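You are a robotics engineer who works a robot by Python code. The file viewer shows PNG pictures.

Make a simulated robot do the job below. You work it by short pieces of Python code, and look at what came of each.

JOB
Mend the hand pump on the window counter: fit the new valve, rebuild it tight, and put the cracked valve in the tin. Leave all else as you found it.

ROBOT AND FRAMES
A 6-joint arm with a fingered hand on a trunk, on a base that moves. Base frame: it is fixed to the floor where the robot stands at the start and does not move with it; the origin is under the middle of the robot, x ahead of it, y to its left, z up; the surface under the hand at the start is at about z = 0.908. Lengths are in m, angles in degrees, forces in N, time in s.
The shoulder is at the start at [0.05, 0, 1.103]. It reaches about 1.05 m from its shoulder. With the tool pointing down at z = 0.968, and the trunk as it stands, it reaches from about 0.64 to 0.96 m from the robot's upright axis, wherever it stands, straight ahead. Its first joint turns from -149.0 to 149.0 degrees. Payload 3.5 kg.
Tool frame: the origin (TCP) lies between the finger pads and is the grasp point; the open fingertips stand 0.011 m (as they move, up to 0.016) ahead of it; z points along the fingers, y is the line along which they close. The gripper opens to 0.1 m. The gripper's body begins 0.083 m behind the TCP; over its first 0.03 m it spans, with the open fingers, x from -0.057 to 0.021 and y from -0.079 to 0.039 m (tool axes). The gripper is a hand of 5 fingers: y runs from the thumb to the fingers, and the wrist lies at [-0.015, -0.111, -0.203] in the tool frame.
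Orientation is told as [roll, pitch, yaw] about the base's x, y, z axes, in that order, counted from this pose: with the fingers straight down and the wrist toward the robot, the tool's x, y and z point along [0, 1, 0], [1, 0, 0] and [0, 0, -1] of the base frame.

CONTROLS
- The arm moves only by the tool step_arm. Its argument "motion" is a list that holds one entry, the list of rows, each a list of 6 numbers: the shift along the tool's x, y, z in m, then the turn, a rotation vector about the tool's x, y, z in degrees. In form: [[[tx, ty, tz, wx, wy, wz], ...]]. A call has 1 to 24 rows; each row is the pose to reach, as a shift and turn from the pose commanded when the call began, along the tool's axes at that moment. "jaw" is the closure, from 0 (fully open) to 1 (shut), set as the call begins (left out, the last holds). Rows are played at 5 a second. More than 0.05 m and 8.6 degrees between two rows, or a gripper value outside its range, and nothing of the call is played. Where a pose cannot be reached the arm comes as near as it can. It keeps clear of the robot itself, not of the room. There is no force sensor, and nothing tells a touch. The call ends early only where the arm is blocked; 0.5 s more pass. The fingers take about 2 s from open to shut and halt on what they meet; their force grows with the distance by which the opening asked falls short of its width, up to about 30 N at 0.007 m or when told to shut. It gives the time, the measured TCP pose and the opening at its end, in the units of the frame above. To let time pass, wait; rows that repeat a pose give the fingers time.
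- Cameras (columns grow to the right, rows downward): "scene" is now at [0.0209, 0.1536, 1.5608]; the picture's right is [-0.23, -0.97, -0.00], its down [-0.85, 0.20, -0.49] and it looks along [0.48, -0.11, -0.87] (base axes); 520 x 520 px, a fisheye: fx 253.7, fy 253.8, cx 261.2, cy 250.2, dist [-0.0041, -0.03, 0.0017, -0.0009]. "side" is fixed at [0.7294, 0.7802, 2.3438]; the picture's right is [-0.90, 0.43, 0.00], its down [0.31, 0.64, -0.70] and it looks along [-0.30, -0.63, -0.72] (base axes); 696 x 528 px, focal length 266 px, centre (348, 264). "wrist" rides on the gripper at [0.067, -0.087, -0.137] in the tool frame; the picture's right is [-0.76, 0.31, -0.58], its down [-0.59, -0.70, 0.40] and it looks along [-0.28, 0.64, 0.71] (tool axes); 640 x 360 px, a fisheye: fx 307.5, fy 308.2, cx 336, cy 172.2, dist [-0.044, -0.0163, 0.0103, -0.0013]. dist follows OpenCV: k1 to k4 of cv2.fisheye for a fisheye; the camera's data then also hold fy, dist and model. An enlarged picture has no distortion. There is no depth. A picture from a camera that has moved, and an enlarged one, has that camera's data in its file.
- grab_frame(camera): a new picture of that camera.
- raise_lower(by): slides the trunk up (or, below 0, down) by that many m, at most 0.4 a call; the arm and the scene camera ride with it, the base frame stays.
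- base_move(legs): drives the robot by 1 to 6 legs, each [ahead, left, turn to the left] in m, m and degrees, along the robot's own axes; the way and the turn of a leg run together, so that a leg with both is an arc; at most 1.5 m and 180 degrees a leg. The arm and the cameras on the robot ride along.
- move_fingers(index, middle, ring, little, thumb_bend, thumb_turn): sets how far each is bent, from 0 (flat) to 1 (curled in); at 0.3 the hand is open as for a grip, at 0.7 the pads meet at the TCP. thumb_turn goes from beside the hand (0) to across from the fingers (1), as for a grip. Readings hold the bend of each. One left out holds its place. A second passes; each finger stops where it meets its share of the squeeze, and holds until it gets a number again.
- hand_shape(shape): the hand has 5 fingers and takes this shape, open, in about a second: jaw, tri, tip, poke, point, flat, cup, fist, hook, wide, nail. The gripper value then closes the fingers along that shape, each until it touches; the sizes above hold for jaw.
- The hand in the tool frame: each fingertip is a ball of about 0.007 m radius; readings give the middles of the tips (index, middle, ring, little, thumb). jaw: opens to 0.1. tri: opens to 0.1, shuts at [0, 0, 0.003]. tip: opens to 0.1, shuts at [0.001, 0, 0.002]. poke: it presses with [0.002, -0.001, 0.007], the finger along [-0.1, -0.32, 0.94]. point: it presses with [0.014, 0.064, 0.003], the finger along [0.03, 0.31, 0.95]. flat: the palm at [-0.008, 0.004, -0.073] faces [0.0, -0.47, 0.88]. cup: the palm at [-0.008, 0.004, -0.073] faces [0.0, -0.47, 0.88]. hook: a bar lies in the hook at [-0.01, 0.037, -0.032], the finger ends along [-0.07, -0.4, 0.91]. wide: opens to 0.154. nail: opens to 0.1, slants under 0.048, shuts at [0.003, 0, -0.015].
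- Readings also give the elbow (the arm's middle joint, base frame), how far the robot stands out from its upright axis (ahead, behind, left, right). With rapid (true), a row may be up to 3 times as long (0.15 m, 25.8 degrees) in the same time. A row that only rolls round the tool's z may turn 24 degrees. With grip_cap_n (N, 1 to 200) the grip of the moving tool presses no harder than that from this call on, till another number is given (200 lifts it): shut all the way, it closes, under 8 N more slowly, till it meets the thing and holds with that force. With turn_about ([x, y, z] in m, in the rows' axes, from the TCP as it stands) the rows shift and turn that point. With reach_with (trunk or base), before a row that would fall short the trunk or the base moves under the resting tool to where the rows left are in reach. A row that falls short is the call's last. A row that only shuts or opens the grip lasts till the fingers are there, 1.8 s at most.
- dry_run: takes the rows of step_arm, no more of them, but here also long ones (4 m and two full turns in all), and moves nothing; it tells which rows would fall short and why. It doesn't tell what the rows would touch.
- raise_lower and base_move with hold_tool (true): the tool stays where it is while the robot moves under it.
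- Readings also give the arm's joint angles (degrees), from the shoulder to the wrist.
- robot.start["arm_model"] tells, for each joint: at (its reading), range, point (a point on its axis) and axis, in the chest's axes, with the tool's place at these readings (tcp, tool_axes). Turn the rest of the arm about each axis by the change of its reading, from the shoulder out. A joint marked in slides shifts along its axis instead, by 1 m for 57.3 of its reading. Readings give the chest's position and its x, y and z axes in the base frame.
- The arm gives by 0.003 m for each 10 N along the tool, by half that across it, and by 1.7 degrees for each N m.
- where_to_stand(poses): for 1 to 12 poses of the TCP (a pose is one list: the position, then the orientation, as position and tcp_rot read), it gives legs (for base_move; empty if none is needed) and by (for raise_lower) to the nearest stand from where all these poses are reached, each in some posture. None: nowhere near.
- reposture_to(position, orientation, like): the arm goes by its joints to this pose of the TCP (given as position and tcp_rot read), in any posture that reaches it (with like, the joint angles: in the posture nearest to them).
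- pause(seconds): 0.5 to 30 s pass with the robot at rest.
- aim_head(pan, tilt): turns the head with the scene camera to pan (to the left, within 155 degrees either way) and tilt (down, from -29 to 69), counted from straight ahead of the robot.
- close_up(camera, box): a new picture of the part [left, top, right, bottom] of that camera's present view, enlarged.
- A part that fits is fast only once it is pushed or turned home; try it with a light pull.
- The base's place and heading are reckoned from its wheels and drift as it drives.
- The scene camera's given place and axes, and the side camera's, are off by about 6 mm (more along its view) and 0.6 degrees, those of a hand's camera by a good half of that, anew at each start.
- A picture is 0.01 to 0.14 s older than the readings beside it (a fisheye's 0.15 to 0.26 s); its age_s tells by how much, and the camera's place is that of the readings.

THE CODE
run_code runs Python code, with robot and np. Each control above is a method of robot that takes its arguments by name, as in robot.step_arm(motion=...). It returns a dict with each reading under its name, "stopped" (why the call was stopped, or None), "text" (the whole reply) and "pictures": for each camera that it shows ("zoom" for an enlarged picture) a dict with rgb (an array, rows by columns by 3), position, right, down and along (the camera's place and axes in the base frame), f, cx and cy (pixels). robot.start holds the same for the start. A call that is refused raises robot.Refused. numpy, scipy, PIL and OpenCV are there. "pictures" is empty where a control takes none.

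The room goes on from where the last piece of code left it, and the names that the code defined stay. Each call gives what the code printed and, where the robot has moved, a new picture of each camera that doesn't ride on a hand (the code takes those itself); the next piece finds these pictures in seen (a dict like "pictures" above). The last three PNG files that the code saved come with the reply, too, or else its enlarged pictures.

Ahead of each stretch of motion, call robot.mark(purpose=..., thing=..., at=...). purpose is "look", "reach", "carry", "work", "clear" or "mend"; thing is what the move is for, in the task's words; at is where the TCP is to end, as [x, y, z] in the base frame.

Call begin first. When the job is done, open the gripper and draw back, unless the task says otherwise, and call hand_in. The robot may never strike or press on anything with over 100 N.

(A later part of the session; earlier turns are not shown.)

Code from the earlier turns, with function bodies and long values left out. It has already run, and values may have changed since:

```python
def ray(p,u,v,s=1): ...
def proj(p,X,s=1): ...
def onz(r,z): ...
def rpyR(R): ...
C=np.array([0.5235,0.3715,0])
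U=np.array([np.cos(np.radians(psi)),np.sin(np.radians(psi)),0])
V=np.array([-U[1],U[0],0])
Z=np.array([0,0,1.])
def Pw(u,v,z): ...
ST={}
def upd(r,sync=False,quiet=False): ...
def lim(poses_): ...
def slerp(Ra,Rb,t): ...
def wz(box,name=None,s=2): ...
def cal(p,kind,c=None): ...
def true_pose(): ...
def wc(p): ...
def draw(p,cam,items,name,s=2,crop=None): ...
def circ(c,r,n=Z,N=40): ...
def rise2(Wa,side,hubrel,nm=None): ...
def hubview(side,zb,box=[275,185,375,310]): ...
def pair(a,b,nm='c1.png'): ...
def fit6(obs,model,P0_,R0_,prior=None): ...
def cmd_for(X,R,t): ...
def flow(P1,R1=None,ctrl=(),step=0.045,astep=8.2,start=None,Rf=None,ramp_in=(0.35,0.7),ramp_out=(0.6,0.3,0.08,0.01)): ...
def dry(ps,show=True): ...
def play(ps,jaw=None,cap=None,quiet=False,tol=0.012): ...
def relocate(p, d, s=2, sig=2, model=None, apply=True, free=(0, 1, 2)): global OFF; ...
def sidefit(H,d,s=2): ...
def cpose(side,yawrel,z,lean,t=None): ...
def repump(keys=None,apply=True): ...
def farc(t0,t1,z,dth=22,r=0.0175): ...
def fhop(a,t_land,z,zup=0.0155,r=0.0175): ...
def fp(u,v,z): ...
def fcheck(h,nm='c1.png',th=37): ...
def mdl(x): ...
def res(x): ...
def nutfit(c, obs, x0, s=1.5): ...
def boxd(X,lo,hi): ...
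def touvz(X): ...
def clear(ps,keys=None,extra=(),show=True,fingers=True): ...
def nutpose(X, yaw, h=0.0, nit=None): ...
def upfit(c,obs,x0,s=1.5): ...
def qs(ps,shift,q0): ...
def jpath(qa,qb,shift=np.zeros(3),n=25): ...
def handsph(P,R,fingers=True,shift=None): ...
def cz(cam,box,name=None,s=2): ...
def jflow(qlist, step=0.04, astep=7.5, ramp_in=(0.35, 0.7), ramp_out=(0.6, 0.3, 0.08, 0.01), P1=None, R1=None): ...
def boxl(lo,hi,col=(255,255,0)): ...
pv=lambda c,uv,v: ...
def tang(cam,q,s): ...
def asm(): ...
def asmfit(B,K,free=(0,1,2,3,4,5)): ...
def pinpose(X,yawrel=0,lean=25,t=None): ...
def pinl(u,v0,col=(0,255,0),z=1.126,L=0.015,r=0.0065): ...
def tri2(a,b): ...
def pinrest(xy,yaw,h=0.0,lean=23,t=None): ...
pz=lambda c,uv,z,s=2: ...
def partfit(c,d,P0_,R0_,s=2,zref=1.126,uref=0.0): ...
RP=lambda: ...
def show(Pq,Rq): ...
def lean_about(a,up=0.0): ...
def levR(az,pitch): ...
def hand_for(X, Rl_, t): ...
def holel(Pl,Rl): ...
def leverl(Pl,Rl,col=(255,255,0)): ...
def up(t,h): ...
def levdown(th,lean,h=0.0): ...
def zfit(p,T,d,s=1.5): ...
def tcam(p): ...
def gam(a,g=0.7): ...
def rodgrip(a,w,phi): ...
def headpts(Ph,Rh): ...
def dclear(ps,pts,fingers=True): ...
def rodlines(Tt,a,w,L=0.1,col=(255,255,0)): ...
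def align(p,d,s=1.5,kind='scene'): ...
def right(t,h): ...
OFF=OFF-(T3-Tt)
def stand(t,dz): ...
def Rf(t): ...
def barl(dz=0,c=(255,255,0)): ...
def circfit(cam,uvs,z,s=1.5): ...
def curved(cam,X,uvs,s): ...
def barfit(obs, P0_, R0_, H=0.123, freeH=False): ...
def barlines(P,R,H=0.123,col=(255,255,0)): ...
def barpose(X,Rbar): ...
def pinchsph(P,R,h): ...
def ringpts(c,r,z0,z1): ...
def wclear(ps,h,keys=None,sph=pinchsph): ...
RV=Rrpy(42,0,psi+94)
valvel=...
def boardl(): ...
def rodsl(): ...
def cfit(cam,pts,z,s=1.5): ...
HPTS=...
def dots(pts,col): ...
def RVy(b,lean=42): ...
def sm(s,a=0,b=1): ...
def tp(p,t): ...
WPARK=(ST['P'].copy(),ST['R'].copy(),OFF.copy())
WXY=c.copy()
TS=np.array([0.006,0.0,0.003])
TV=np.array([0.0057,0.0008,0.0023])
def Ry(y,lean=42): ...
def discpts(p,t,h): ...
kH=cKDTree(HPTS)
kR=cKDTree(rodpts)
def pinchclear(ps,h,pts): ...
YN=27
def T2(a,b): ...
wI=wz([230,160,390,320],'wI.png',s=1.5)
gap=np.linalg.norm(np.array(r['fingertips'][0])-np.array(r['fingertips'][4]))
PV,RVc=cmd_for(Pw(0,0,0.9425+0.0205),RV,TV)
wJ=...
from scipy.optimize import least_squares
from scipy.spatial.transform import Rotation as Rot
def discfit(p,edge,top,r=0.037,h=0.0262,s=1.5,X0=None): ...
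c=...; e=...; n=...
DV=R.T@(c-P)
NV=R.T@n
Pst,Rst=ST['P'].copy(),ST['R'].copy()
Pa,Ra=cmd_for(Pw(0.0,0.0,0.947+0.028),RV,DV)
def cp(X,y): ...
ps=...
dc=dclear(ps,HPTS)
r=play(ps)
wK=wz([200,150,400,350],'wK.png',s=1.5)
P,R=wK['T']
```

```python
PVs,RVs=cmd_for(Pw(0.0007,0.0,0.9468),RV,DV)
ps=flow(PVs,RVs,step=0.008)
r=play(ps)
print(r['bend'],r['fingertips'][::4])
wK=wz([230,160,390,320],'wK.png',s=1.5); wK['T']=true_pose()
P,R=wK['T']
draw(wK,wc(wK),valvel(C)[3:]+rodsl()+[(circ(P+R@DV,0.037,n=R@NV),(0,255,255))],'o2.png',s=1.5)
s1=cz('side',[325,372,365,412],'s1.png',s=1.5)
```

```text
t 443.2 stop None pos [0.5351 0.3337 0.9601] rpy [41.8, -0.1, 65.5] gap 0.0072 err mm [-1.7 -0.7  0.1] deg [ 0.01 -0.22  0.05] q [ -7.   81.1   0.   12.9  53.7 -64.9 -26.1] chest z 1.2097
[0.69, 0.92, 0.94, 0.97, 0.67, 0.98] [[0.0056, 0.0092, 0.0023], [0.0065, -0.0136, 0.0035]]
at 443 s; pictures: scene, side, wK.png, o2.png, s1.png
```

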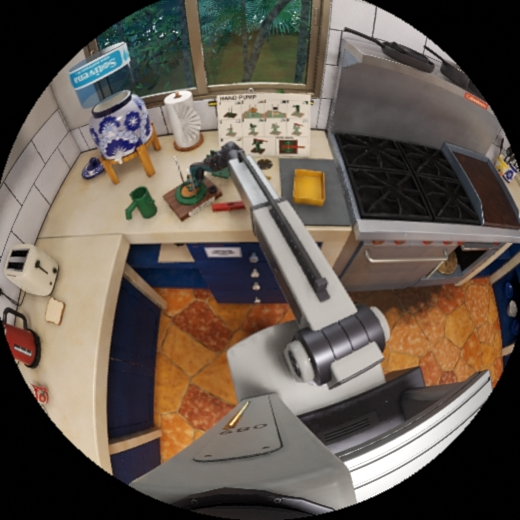

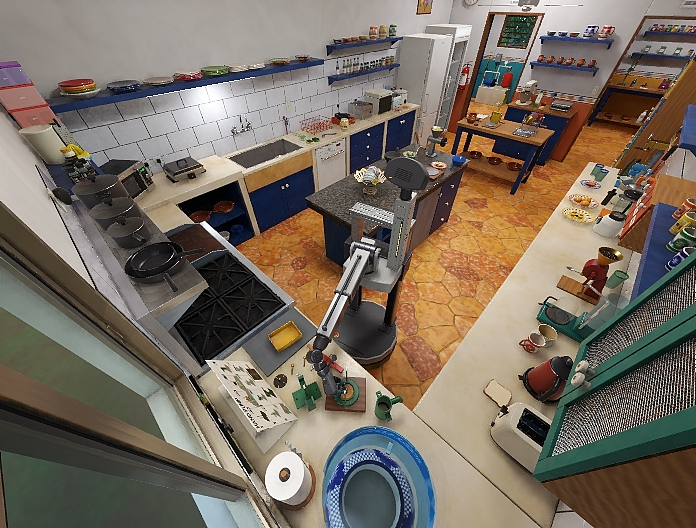

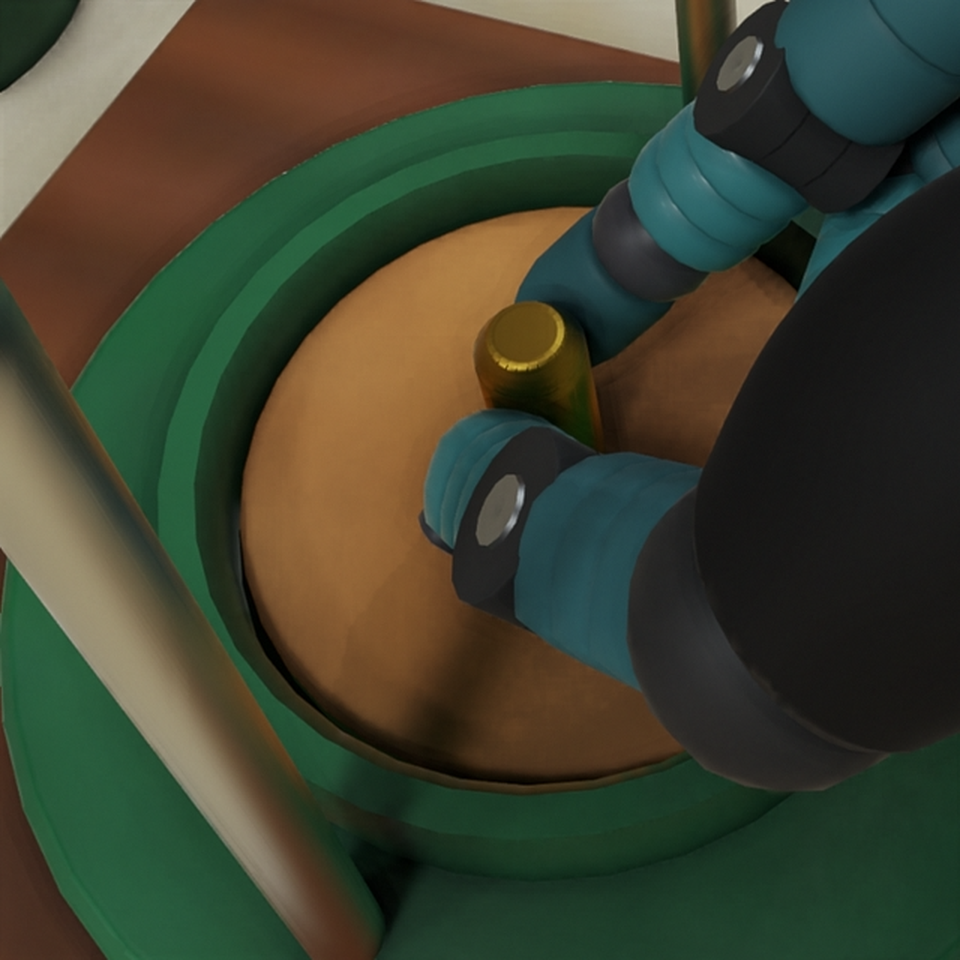

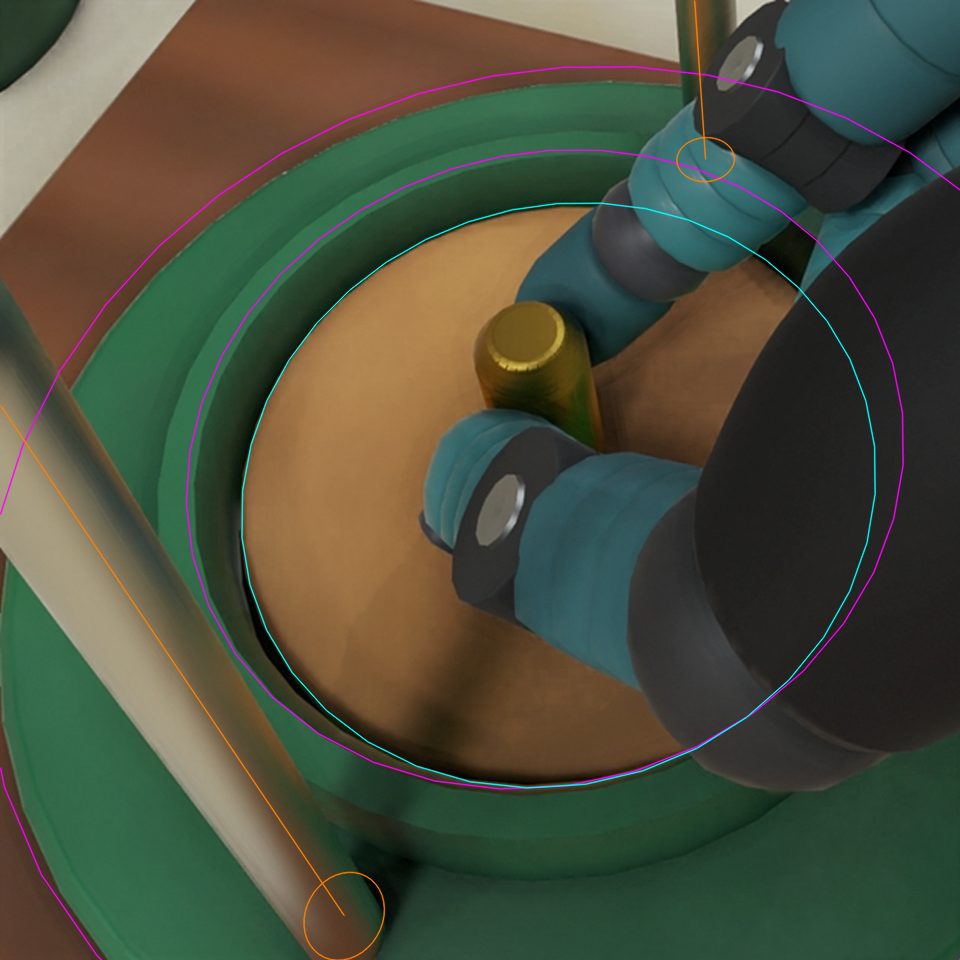

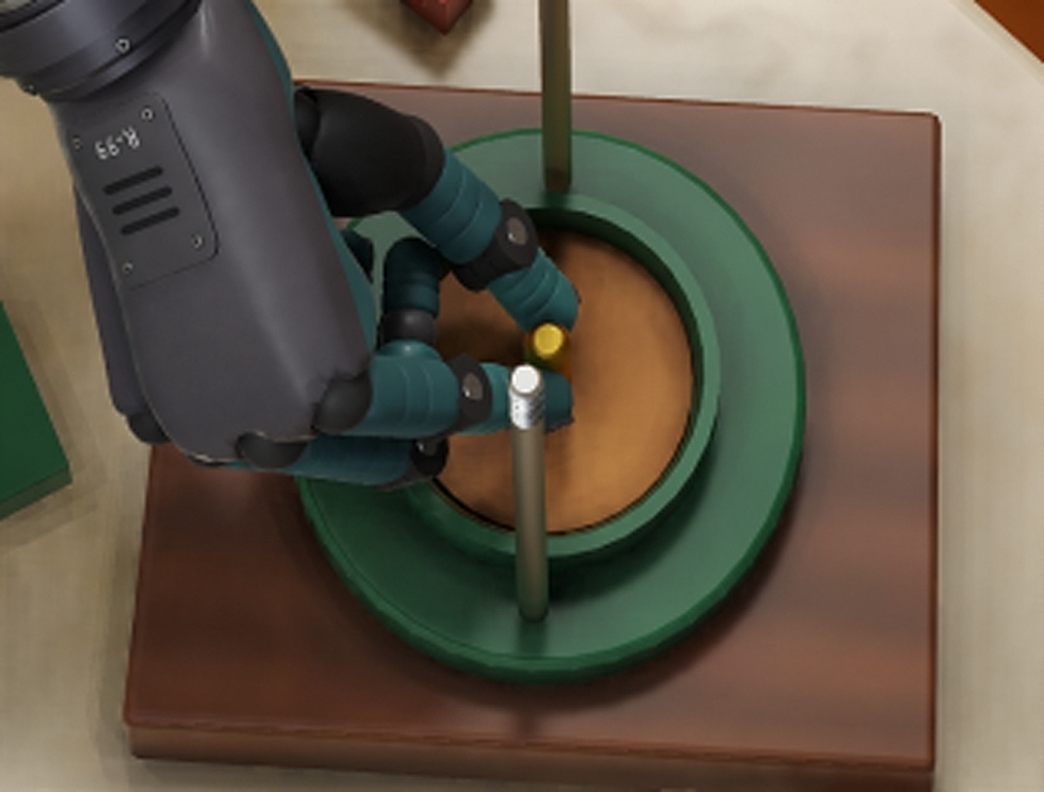

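```python
robot.mark(purpose='clear',thing='new valve',at=[float(x) for x in ST['P']])
r=robot.move_fingers(index=0.52,thumb_bend=0.53); upd(r)
print(r['bend'],r['fingertips'][::4])
wK=wz([230,160,390,320],'wK.png',s=1.5); wK['T']=true_pose()
s1=cz('side',[325,372,365,412],'s1.png',s=1.5)
```

```text
t 444.3 stop None pos [0.5351 0.3337 0.9601] rpy [41.8, -0.1, 65.5] gap 0.0451 err mm [-1.7 -0.7  0.1] deg [ 0.01 -0.22  0.05] q [ -7.   81.1   0.   12.9  53.7 -64.9 -26.1] chest z 1.2097
[0.51, 0.92, 0.94, 0.97, 0.53, 0.97] [[0.0062, 0.0308, 0.0046], [0.0063, -0.0307, 0.0037]]
at 444 s; pictures: scene, side, wK.png, s1.png
```

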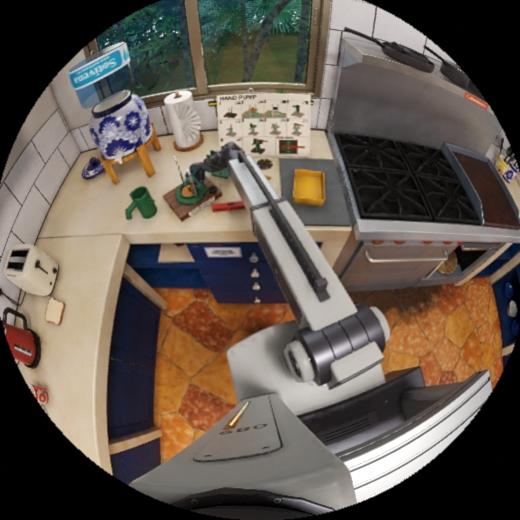

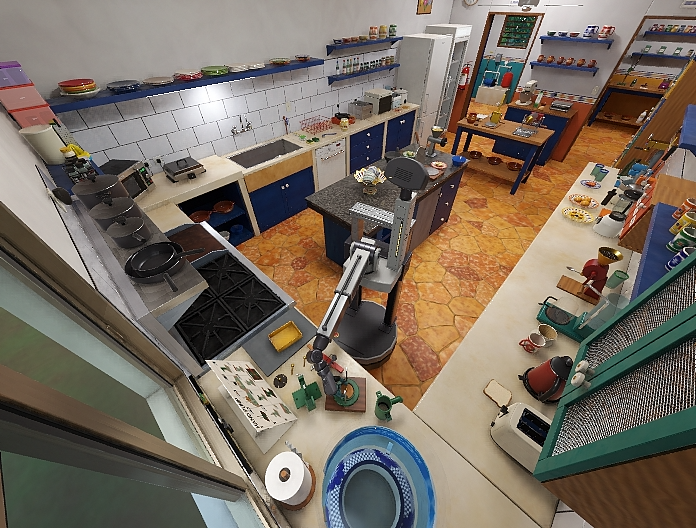

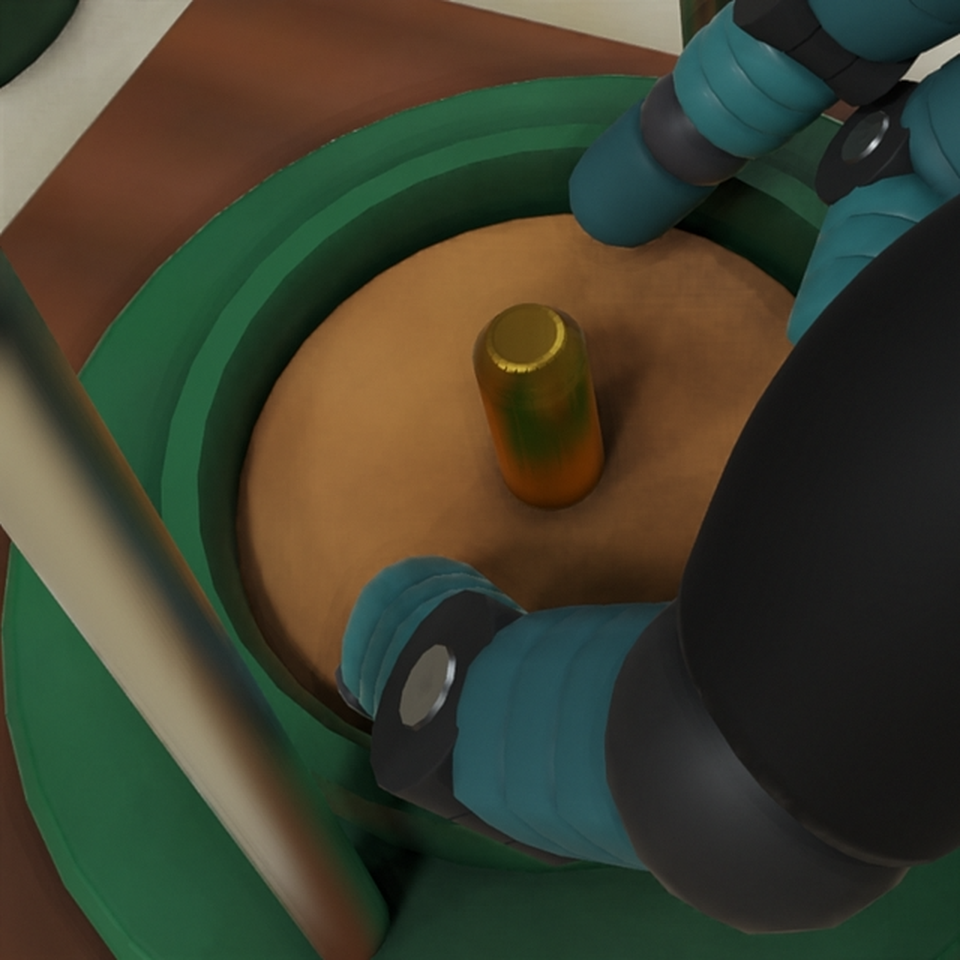

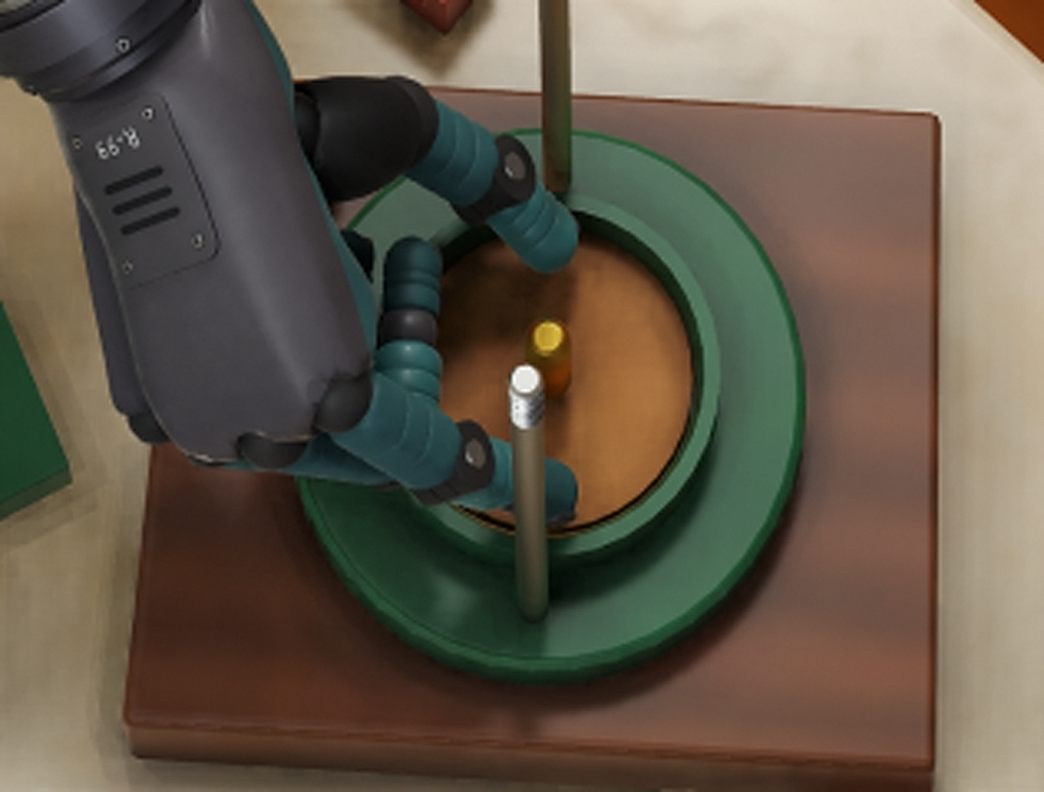

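```python
cam=wc(wK)
cr,rr=cfit(cam,[(200,490),(212,400),(250,315),(320,232),(410,177),(500,152),(570,146),(207,560),(235,630),(275,685),(345,735)],0.9545); print('ring',touvz(cr),rr)
cv,rv=cfit(cam,[(238,520),(250,440),(295,355),(370,280),(460,233),(560,215),(760,265),(250,600)],0.947); print('disc',touvz(cv),rv)
print('stem',touvz(onz(ray(cam,526,335,1.5),0.9732)),touvz(onz(ray(cam,553,462,1.5),0.947)))
Pst,Rst=ST['P'].copy(),ST['R'].copy()
P1,R1=WPARK[0].copy(),WPARK[1].copy()
# reference grip: weight centre 1 mm behind the pinch line last time
P1,_=cmd_for(np.array([WXY[0],WXY[1],0.9397]),RVy(63),np.array([0.0058,0.0005,0.003]))
print(P1-WPARK[0])
Pb,_=cmd_for(Pw(0.075,-0.05,0.995),RVy(66),TS)
Pc,_=cmd_for(Pw(0.035,0.003,0.998),RV,TS)
ps=flow(P1,R1,ctrl=[Pc-U*0.02,Pc+U*0.02,Pb,P1+Z*0.045],step=0.018,Rf=lambda s:slerp(Rst,R1,sm(s,0.25,0.85)))
print(wclear(ps,0.030,keys=['rods','ring'])); print(dclear(ps,HPTS))
WPT=np.r_[circ(np.array([WXY[0],WXY[1],0.944]),0.017)]
print(pinchclear(ps,0.030,WPT))
```

```text
ring [[0.0005 0.0013 0.9545]] 0.04051675058842395
disc [[ 0.0008 -0.0008  0.947 ]] 0.03690201711038205
stem [[ 0.0009 -0.0009  0.9732]] [[ 0.0007 -0.0009  0.947 ]]
[ 0.0017  0.0013 -0.0005]
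{'rods': (8, 0, 16), 'ring': (9, 0, 15)}
{'rods': (np.float64(0.008489553331611735), 0, 16), 'ring': (np.float64(0.009201669857292039), 0, 15)}
[(41, 12), (40, 6), (37, 6), (32, 6), (31, 6), (43, 6), (43, 12), (39, 12), (30, 11), (24, 11), (21, 11), (21, 11), (21, 11)]
[(37, 25), (45, 25), (49, 20), (45, 20), (42, 20), (39, 20), (34, 20), (24, 20), (11, 20), (6, 15), (6, 15), (6, 15), (6, 15)]
at 444 s; pictures: none, as the robot has not moved
```

```python
STEM=np.array([0.0008,-0.0009])
robot.mark(purpose='reach',thing='valve weight',at=[float(x) for x in P1])
r=play(ps)
wN=wz([230,160,390,320],'wN.png',s=1.5); wN['T']=true_pose()
P,R=wN['T']; TW=np.array([0.0058,0.0005,0.003])
draw(wN,wc(wN),[(circ(np.array([WXY[0],WXY[1],0.944]),0.017),(0,255,255)),(np.array([P+R@(TW+[0,-0.024,0]),P+R@(TW+[0,0.024,0])]),(0,255,0)),(circ(P+R@TW+Z*0.0043,0.017),(255,0,0))],'o2.png',s=1.5)
```

```text
t 447.4 stop None pos [0.5697 0.2488 0.9365] rpy [41.8, 0.0, 34.6] gap 0.0474 err mm [-2.3  1.4 -0.6] deg [-0.16 -0.11  0.15] q [ -3.1  77.2   0.    6.6  48.4 -41.9  -9.2] chest z 1.2097
at 447 s; pictures: scene, side, wN.png, o2.png
```

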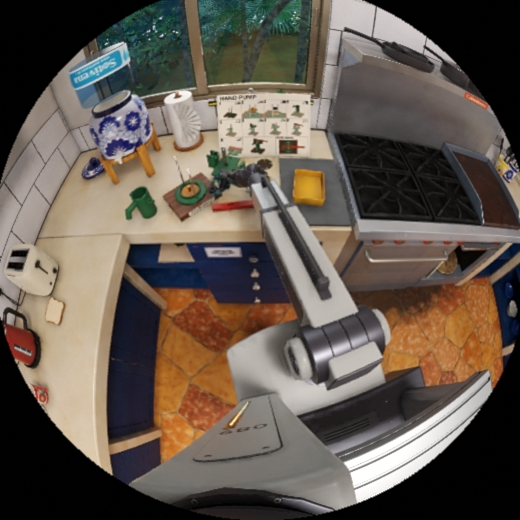

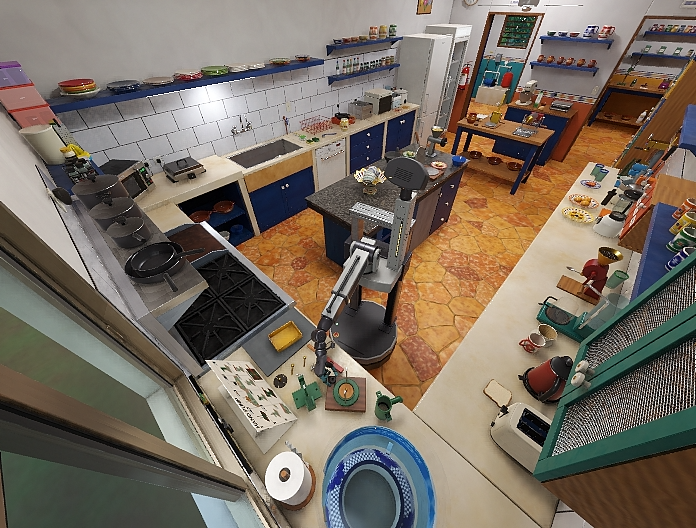

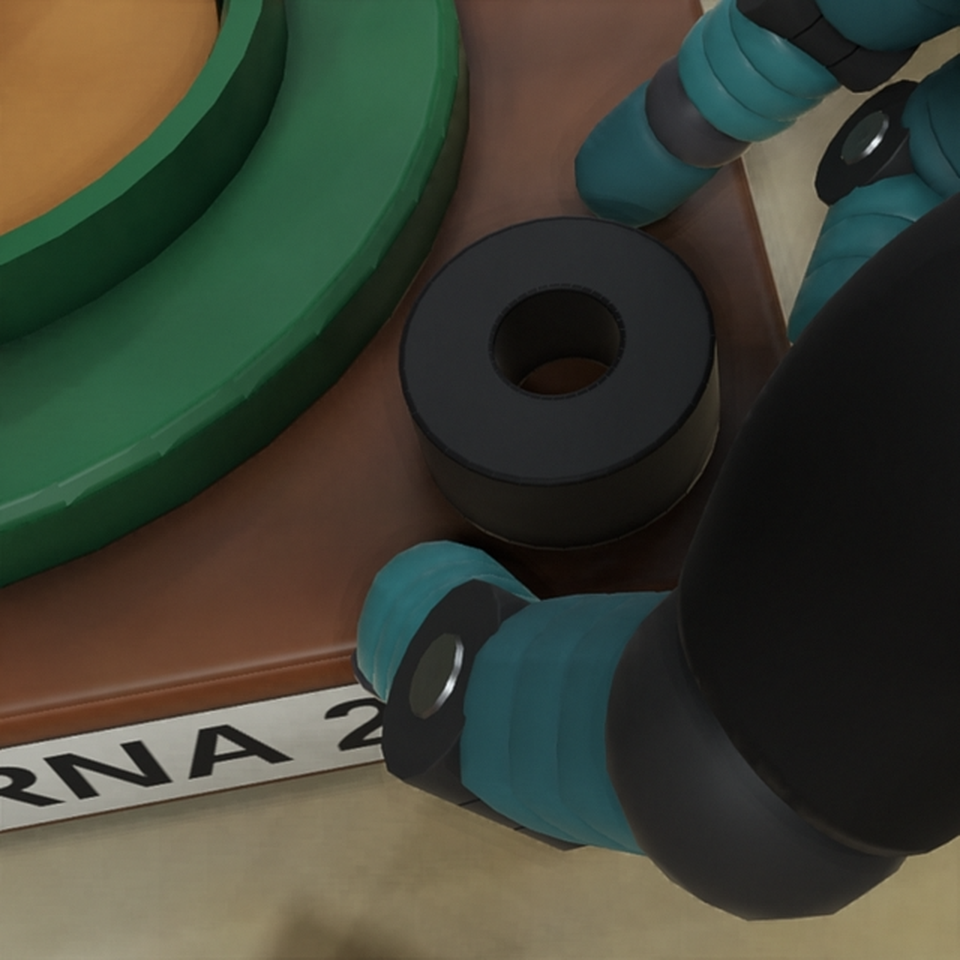

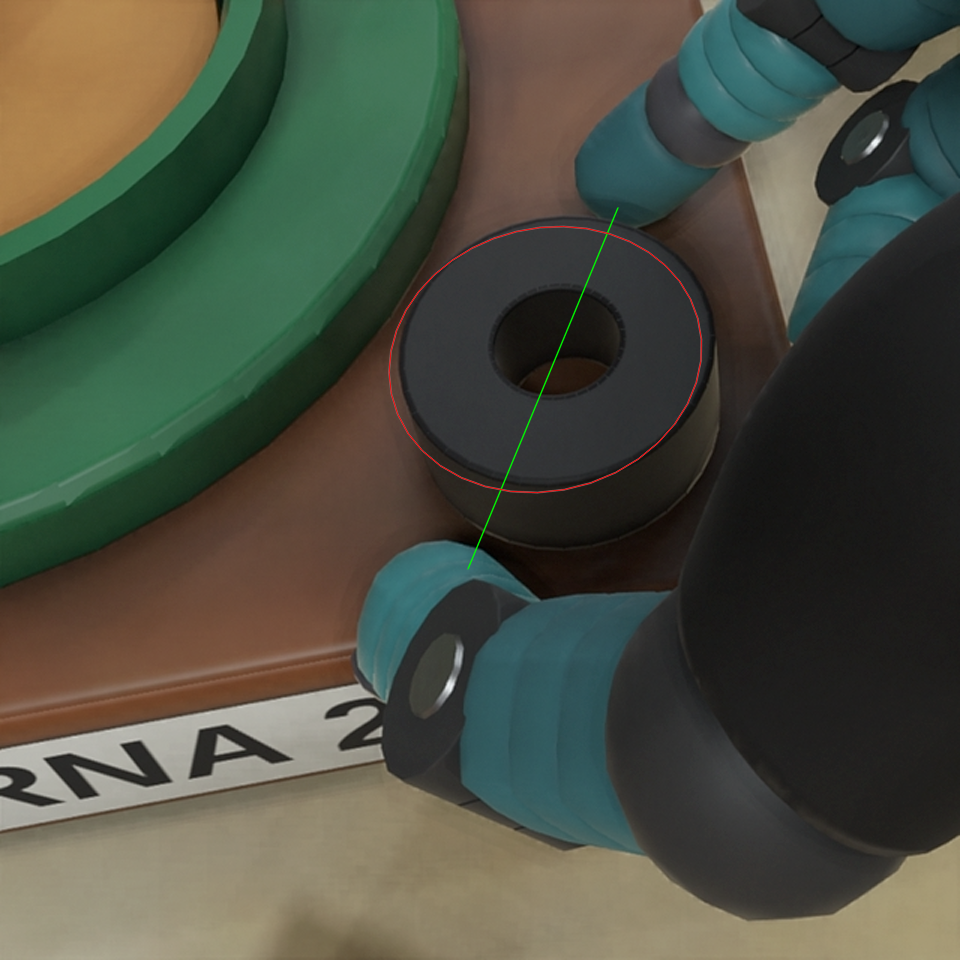

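```python
r=robot.move_fingers(index=0.598,thumb_bend=0.612); upd(r)
print(r['bend'],r['fingertips'][::4])
wO=wz([230,160,390,320],'wO.png',s=1.5); wO['T']=true_pose()
gap=np.linalg.norm(np.array(r['fingertips'][0])-np.array(r['fingertips'][4])); print(gap)
P,R=wO['T']
WT=R.T@(np.array([WXY[0],WXY[1],0.944])-P)   # weight's top centre in the tool frame (first guess)
Pst,Rst=ST['P'].copy(),ST['R'].copy()
Pa,Ra=cmd_for(Pw(*STEM,0.9735+0.014+0.007),RV,WT)
PWF,_=cmd_for(Pw(*STEM,0.961),RV,WT)
Pb,_=cmd_for(Pw(0.07,-0.045,1.008),RVy(66),WT)
Pc,_=cmd_for(Pw(0.04,0.0,1.01),RV,WT)
ps=flow(Pa,Ra,ctrl=[Pst+Z*0.05,Pb,Pc+U*0.015,Pc-U*0.03],step=0.016,Rf=lambda s:slerp(Rst,Ra,sm(s,0.15,0.75)))
for p in ps: print(np.round(tp(p,WT),4))
print(wclear(ps,0.022,keys=['rods','ring'])); print(dclear(ps,HPTS))
if 0.039<gap<0.046:
    robot.mark(purpose='carry',thing='valve weight',at=[float(x) for x in PWF])
    r=play(ps)
    print(r['bend'],r['fingertips'][::4])
    wP=wz([230,160,390,320],'wP.png',s=1.5); wP['T']=true_pose()
    s1=cz('side',[332,378,358,404],'s1.png',s=1.5)
```

```text
t 448.7 stop None pos [0.5692 0.2451 0.9376] rpy [41.8, 0.4, 35.0] gap 0.0286 err mm [-2.8 -2.3  0.5] deg [-0.39  0.21  0.55] q [ -2.9  77.3   0.    6.6  48.4 -42.4  -9.3] chest z 1.2092
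[0.55, 0.92, 0.94, 0.97, 0.61, 0.99] [[0.0063, 0.0246, 0.0037], [0.0044, -0.0182, 0.0028]]
0.042851604404036035
[ 0.0745 -0.0546  0.9491]
[ 0.0743 -0.0542  0.9591]
[ 0.0734 -0.052   0.9734]
[ 0.0709 -0.0468  0.9865]
[ 0.0658 -0.0385  0.9966]
[ 0.0588 -0.0294  1.0024]
[ 0.0497 -0.0202  1.0056]
[ 0.0384 -0.0118  1.0067]
[ 0.0257 -0.0053  1.0058]
[ 0.0123 -0.0014  1.0025]
[ 0.0046 -0.0008  0.9986]
[ 0.0015 -0.0008  0.9956]
[ 0.0009 -0.0009  0.9946]
[ 0.0008 -0.0009  0.9945]
{'rods': (12, 13, 21), 'ring': (18, 0, 15)}
{'rods': (np.float64(0.012299404104381201), 13, 21), 'ring': (np.float64(0.01800101638457355), 0, 15)}
[(23, 11), (29, 11), (38, 12), (45, 12), (50, 12), (43, 6), (34, 6), (35, 6), (42, 6), (51, 6), (54, 6), (55, 6), (55, 6), (55, 6)]
t 451.8 stop None pos [0.5362 0.3344 0.9866] rpy [42.1, 0.0, 65.4] gap 0.0285 err mm [ 0.9  2.1 -1. ] deg [ 0.04  0.09 -0.05] q [ -6.9  83.3   0.   12.6  53.2 -66.4 -24.3] chest z 1.2091
[0.61, 0.92, 0.94, 0.97, 0.64, 0.99] [[0.0049, 0.0204, 0.0032], [0.0039, -0.0231, 0.005]]
at 452 s; pictures: scene, side, wO.png, wP.png, s1.png
```

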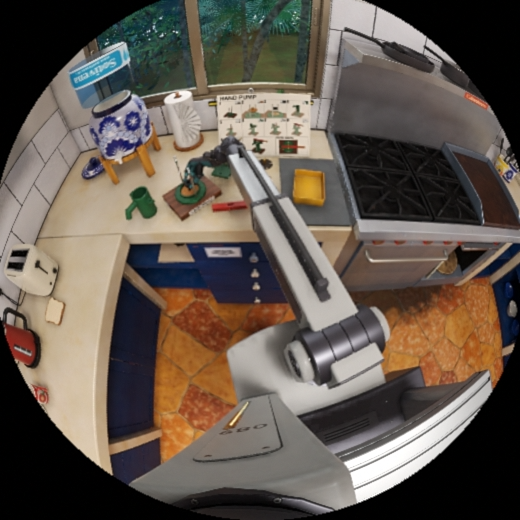

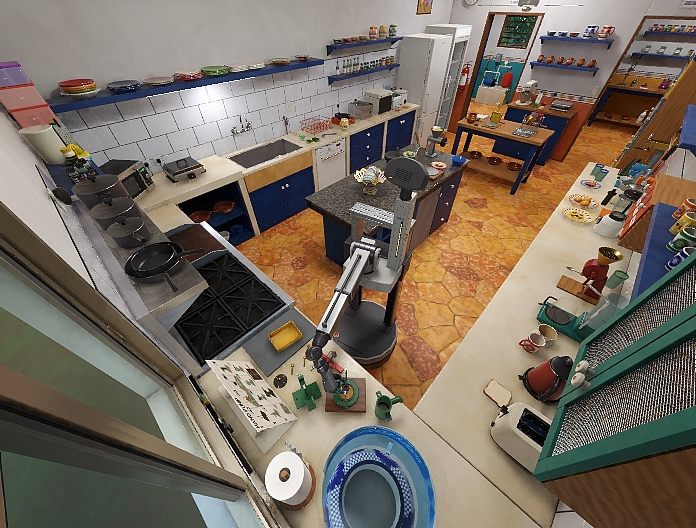

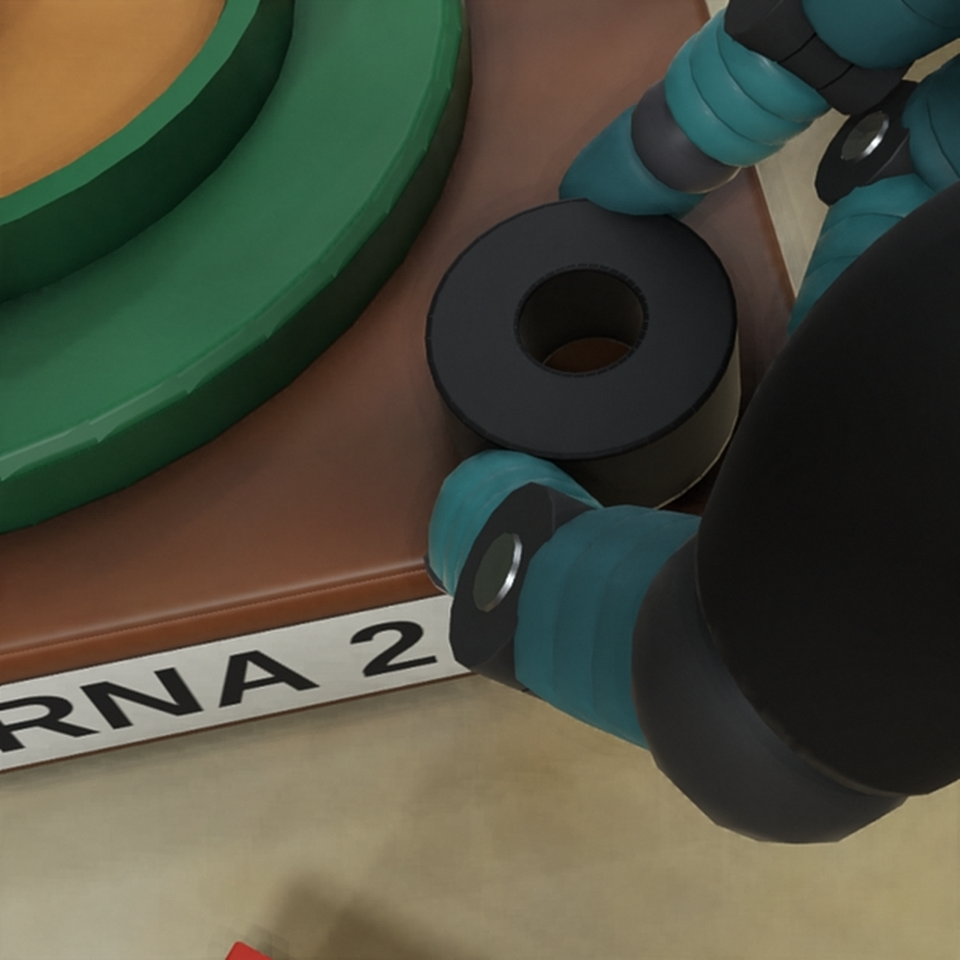

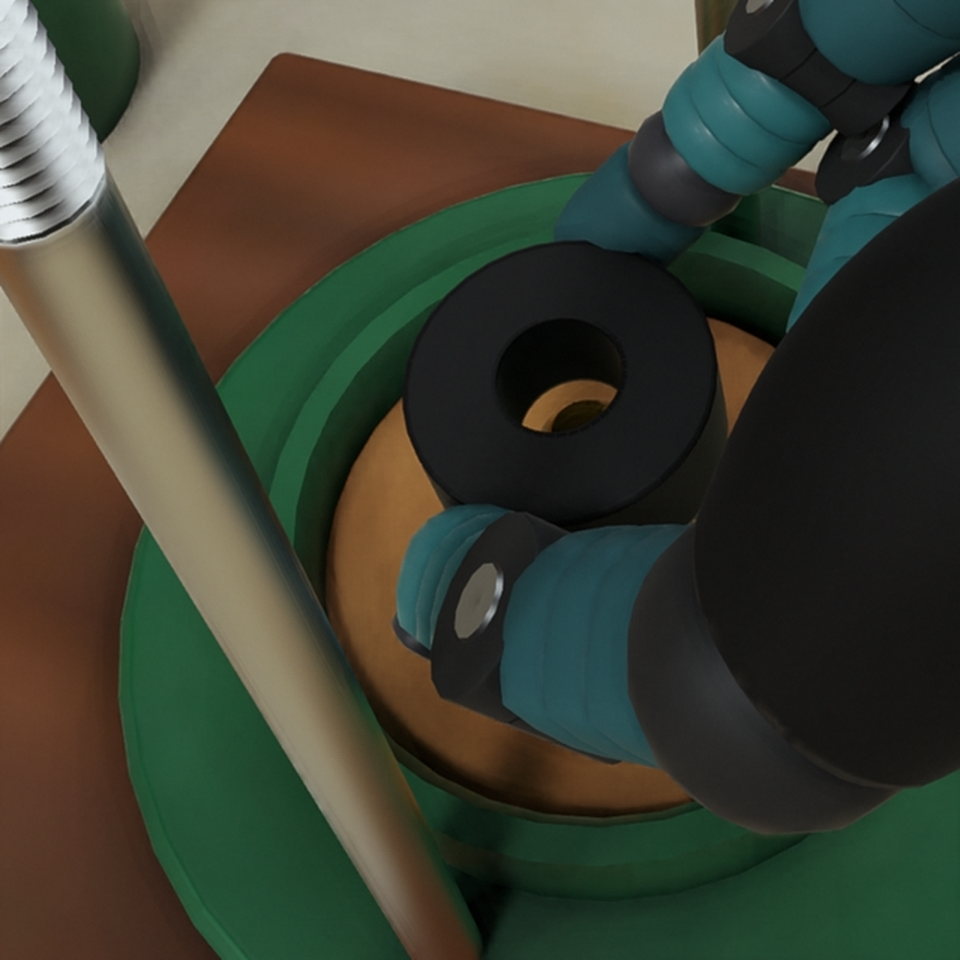

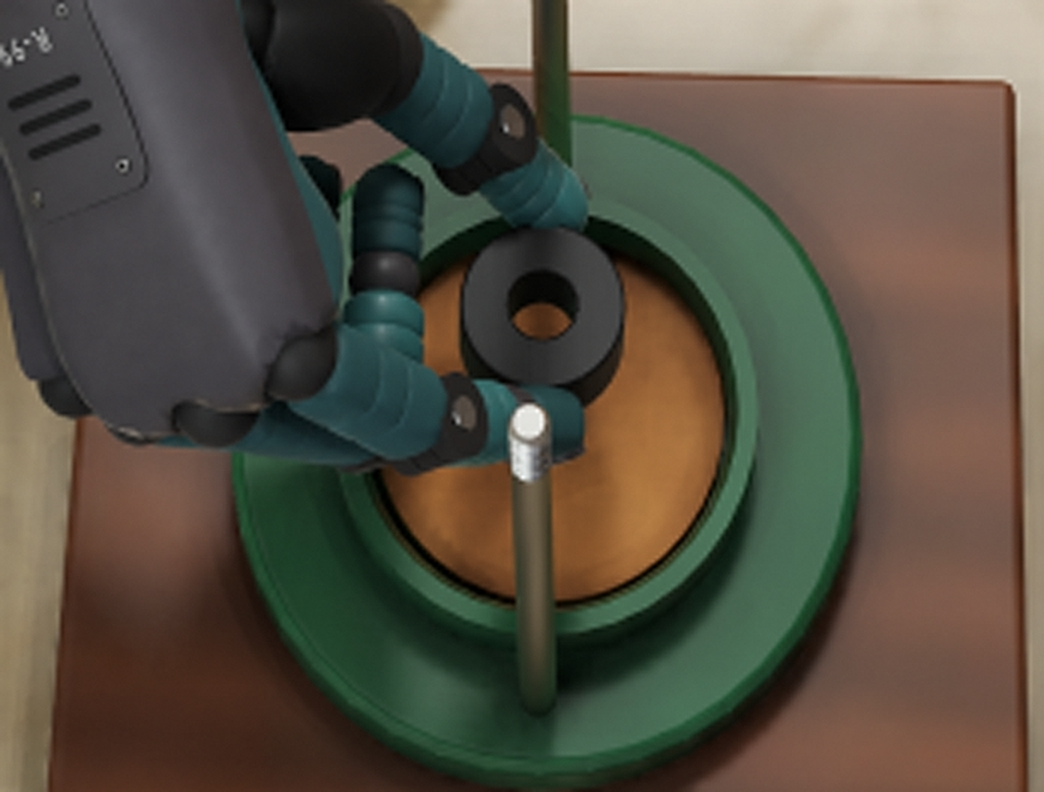

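```python
wQ=wz([285,195,365,275],'wQ.png',s=1.5); wQ['T']=true_pose()
cam=wc(wP)
P,R=wP['T']
def ringfit(cam,top,holet,holeb,X0,s=1.5,H=0.014,rh=0.00725):
    def f(x):
        n=Rot.from_rotvec([x[3],x[4],0]).apply(Z); c=x[:3]; res=[]
        for pts,cc_,r in ((top,c,0.017),(holet,c,rh),(holeb,c-n*H,rh)):
            for uv in pts:
                o,d=ray(cam,*uv,s); t=(cc_-o)@n/(d@n); res.append((np.linalg.norm(o+t*d-cc_)-r)*8000)
        return res
    so=least_squares(f,np.r_[X0,0,0]); x=so.x
    return x[:3],Rot.from_rotvec([x[3],x[4],0]).apply(Z),np.sqrt(np.mean(so.fun**2))
c,n,e=ringfit(cam,[(404,400),(420,330),(470,272),(540,242),(580,240),(665,268),(705,320),(718,380),(700,440),(660,490),(600,522),(420,460),(455,502)],[(496,380),(515,338),(565,317),(610,330),(627,370),(610,412),(560,435),(515,422)],[(522,422),(540,395),(580,379),(615,388)],P+R@WT)
print(touvz(c),n@U,n@V,e)
print('bottom',touvz(c-n*0.014))
c0,n0,e=ringfit(wc(wN),[(400,360),(425,285),(490,233),(570,217),(660,243),(705,295),(714,345),(685,415),(615,470),(550,482),(470,460),(420,420)],[(491,345),(510,303),(560,284),(608,297),(627,335),(608,378),(555,399),(510,385)],[(518,385),(540,366),(575,357),(610,366)],Pw(0.075,-0.055,0.944)); print('ref level',touvz(c0),n0@U,n0@V,e)
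draw(wP,cam,valvel(C)[3:]+rodsl()+boardl()+[(circ(Pw(*STEM,0.9732),0.004),(255,0,0)),(circ(Pw(*STEM,0.947),0.037),(0,255,255)),(circ(c,0.017,n=n),(255,255,0)),(circ(c-n*0.014,0.00725,n=n),(255,255,0))],'o2.png',s=1.5)
```

```text
[[ 0.0041 -0.0038  0.9954]] -0.012782306499477548 -0.08042019903237904 1.7402172496497021
bottom [[ 0.0042 -0.0026  0.9815]]
ref level [[ 0.0762 -0.0548  0.9456]] 0.015345059463658365 0.006874108725150648 1.4297067043073788
at 452 s; pictures: wQ.png, o2.png
```

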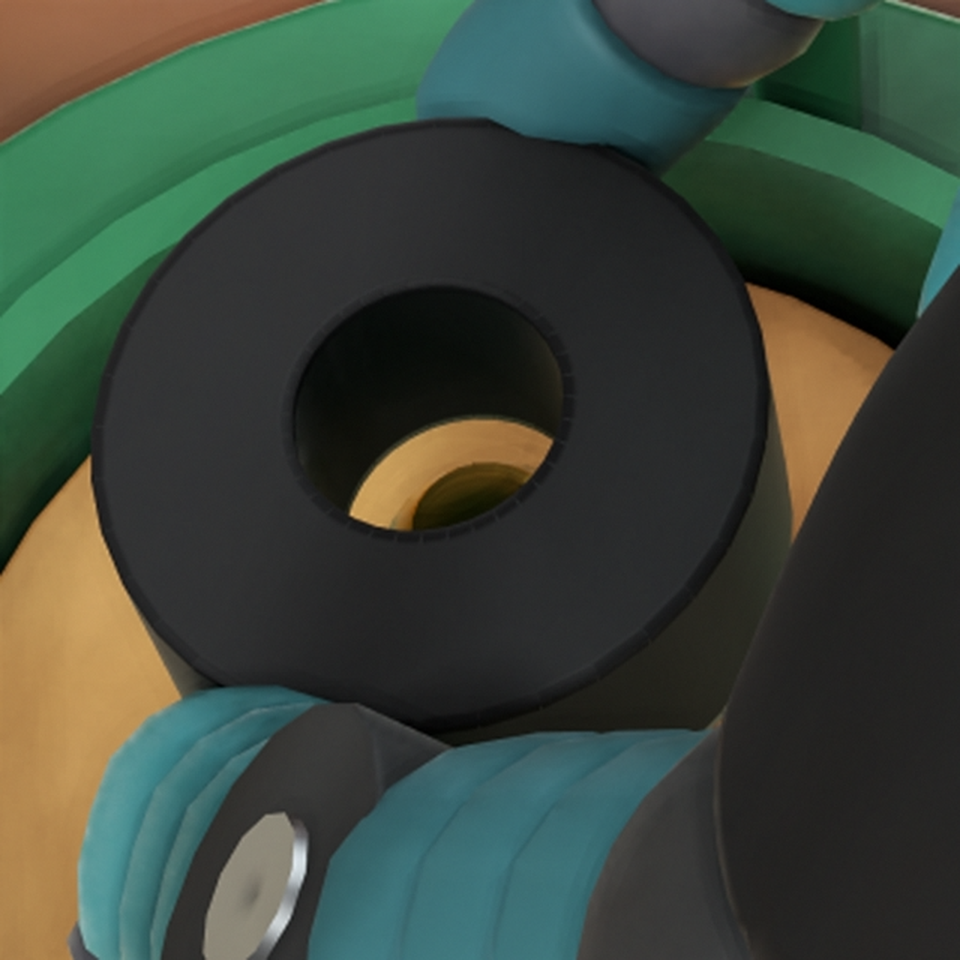

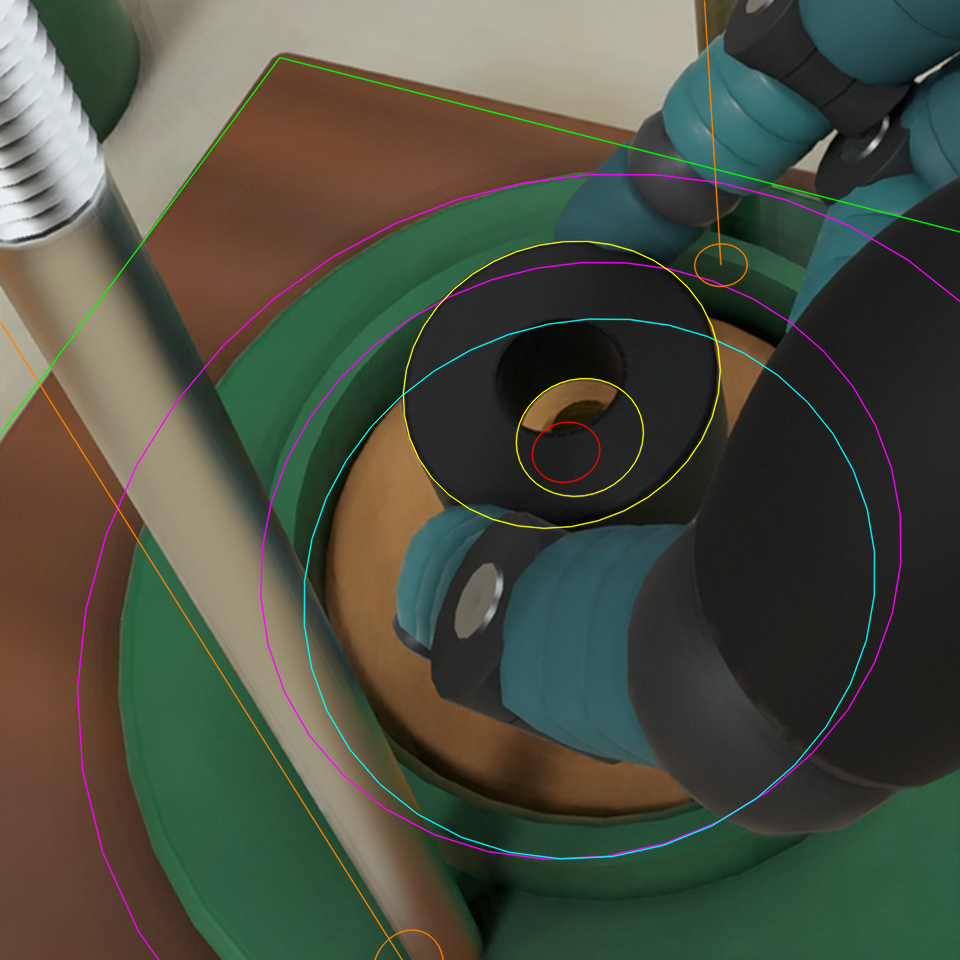

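```python
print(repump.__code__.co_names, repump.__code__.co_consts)
s1=cz('side',[320,368,372,420],'s1.png',s=1.5)
c1=cz('scene',[155,150,235,230],'c1.png',s=1.5)
draw(s1,cal(s1,'side'),valvel(C)[3:]+rodsl()+boardl(),'o1.png',s=1.5)
draw(c1,cal(c1,'scene'),valvel(C)[3:]+rodsl()+boardl(),'o2.png',s=1.5)
wR=wz([140,130,370,360],'wR.png',s=1.5); wR['T']=true_pose()
```

```text
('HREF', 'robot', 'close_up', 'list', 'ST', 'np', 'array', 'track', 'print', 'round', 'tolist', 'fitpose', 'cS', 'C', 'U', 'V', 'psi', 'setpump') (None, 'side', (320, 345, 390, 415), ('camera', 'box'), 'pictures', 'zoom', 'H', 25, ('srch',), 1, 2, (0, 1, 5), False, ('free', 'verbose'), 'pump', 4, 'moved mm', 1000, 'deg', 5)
at 452 s; pictures: o1.png, o2.png, wR.png
```

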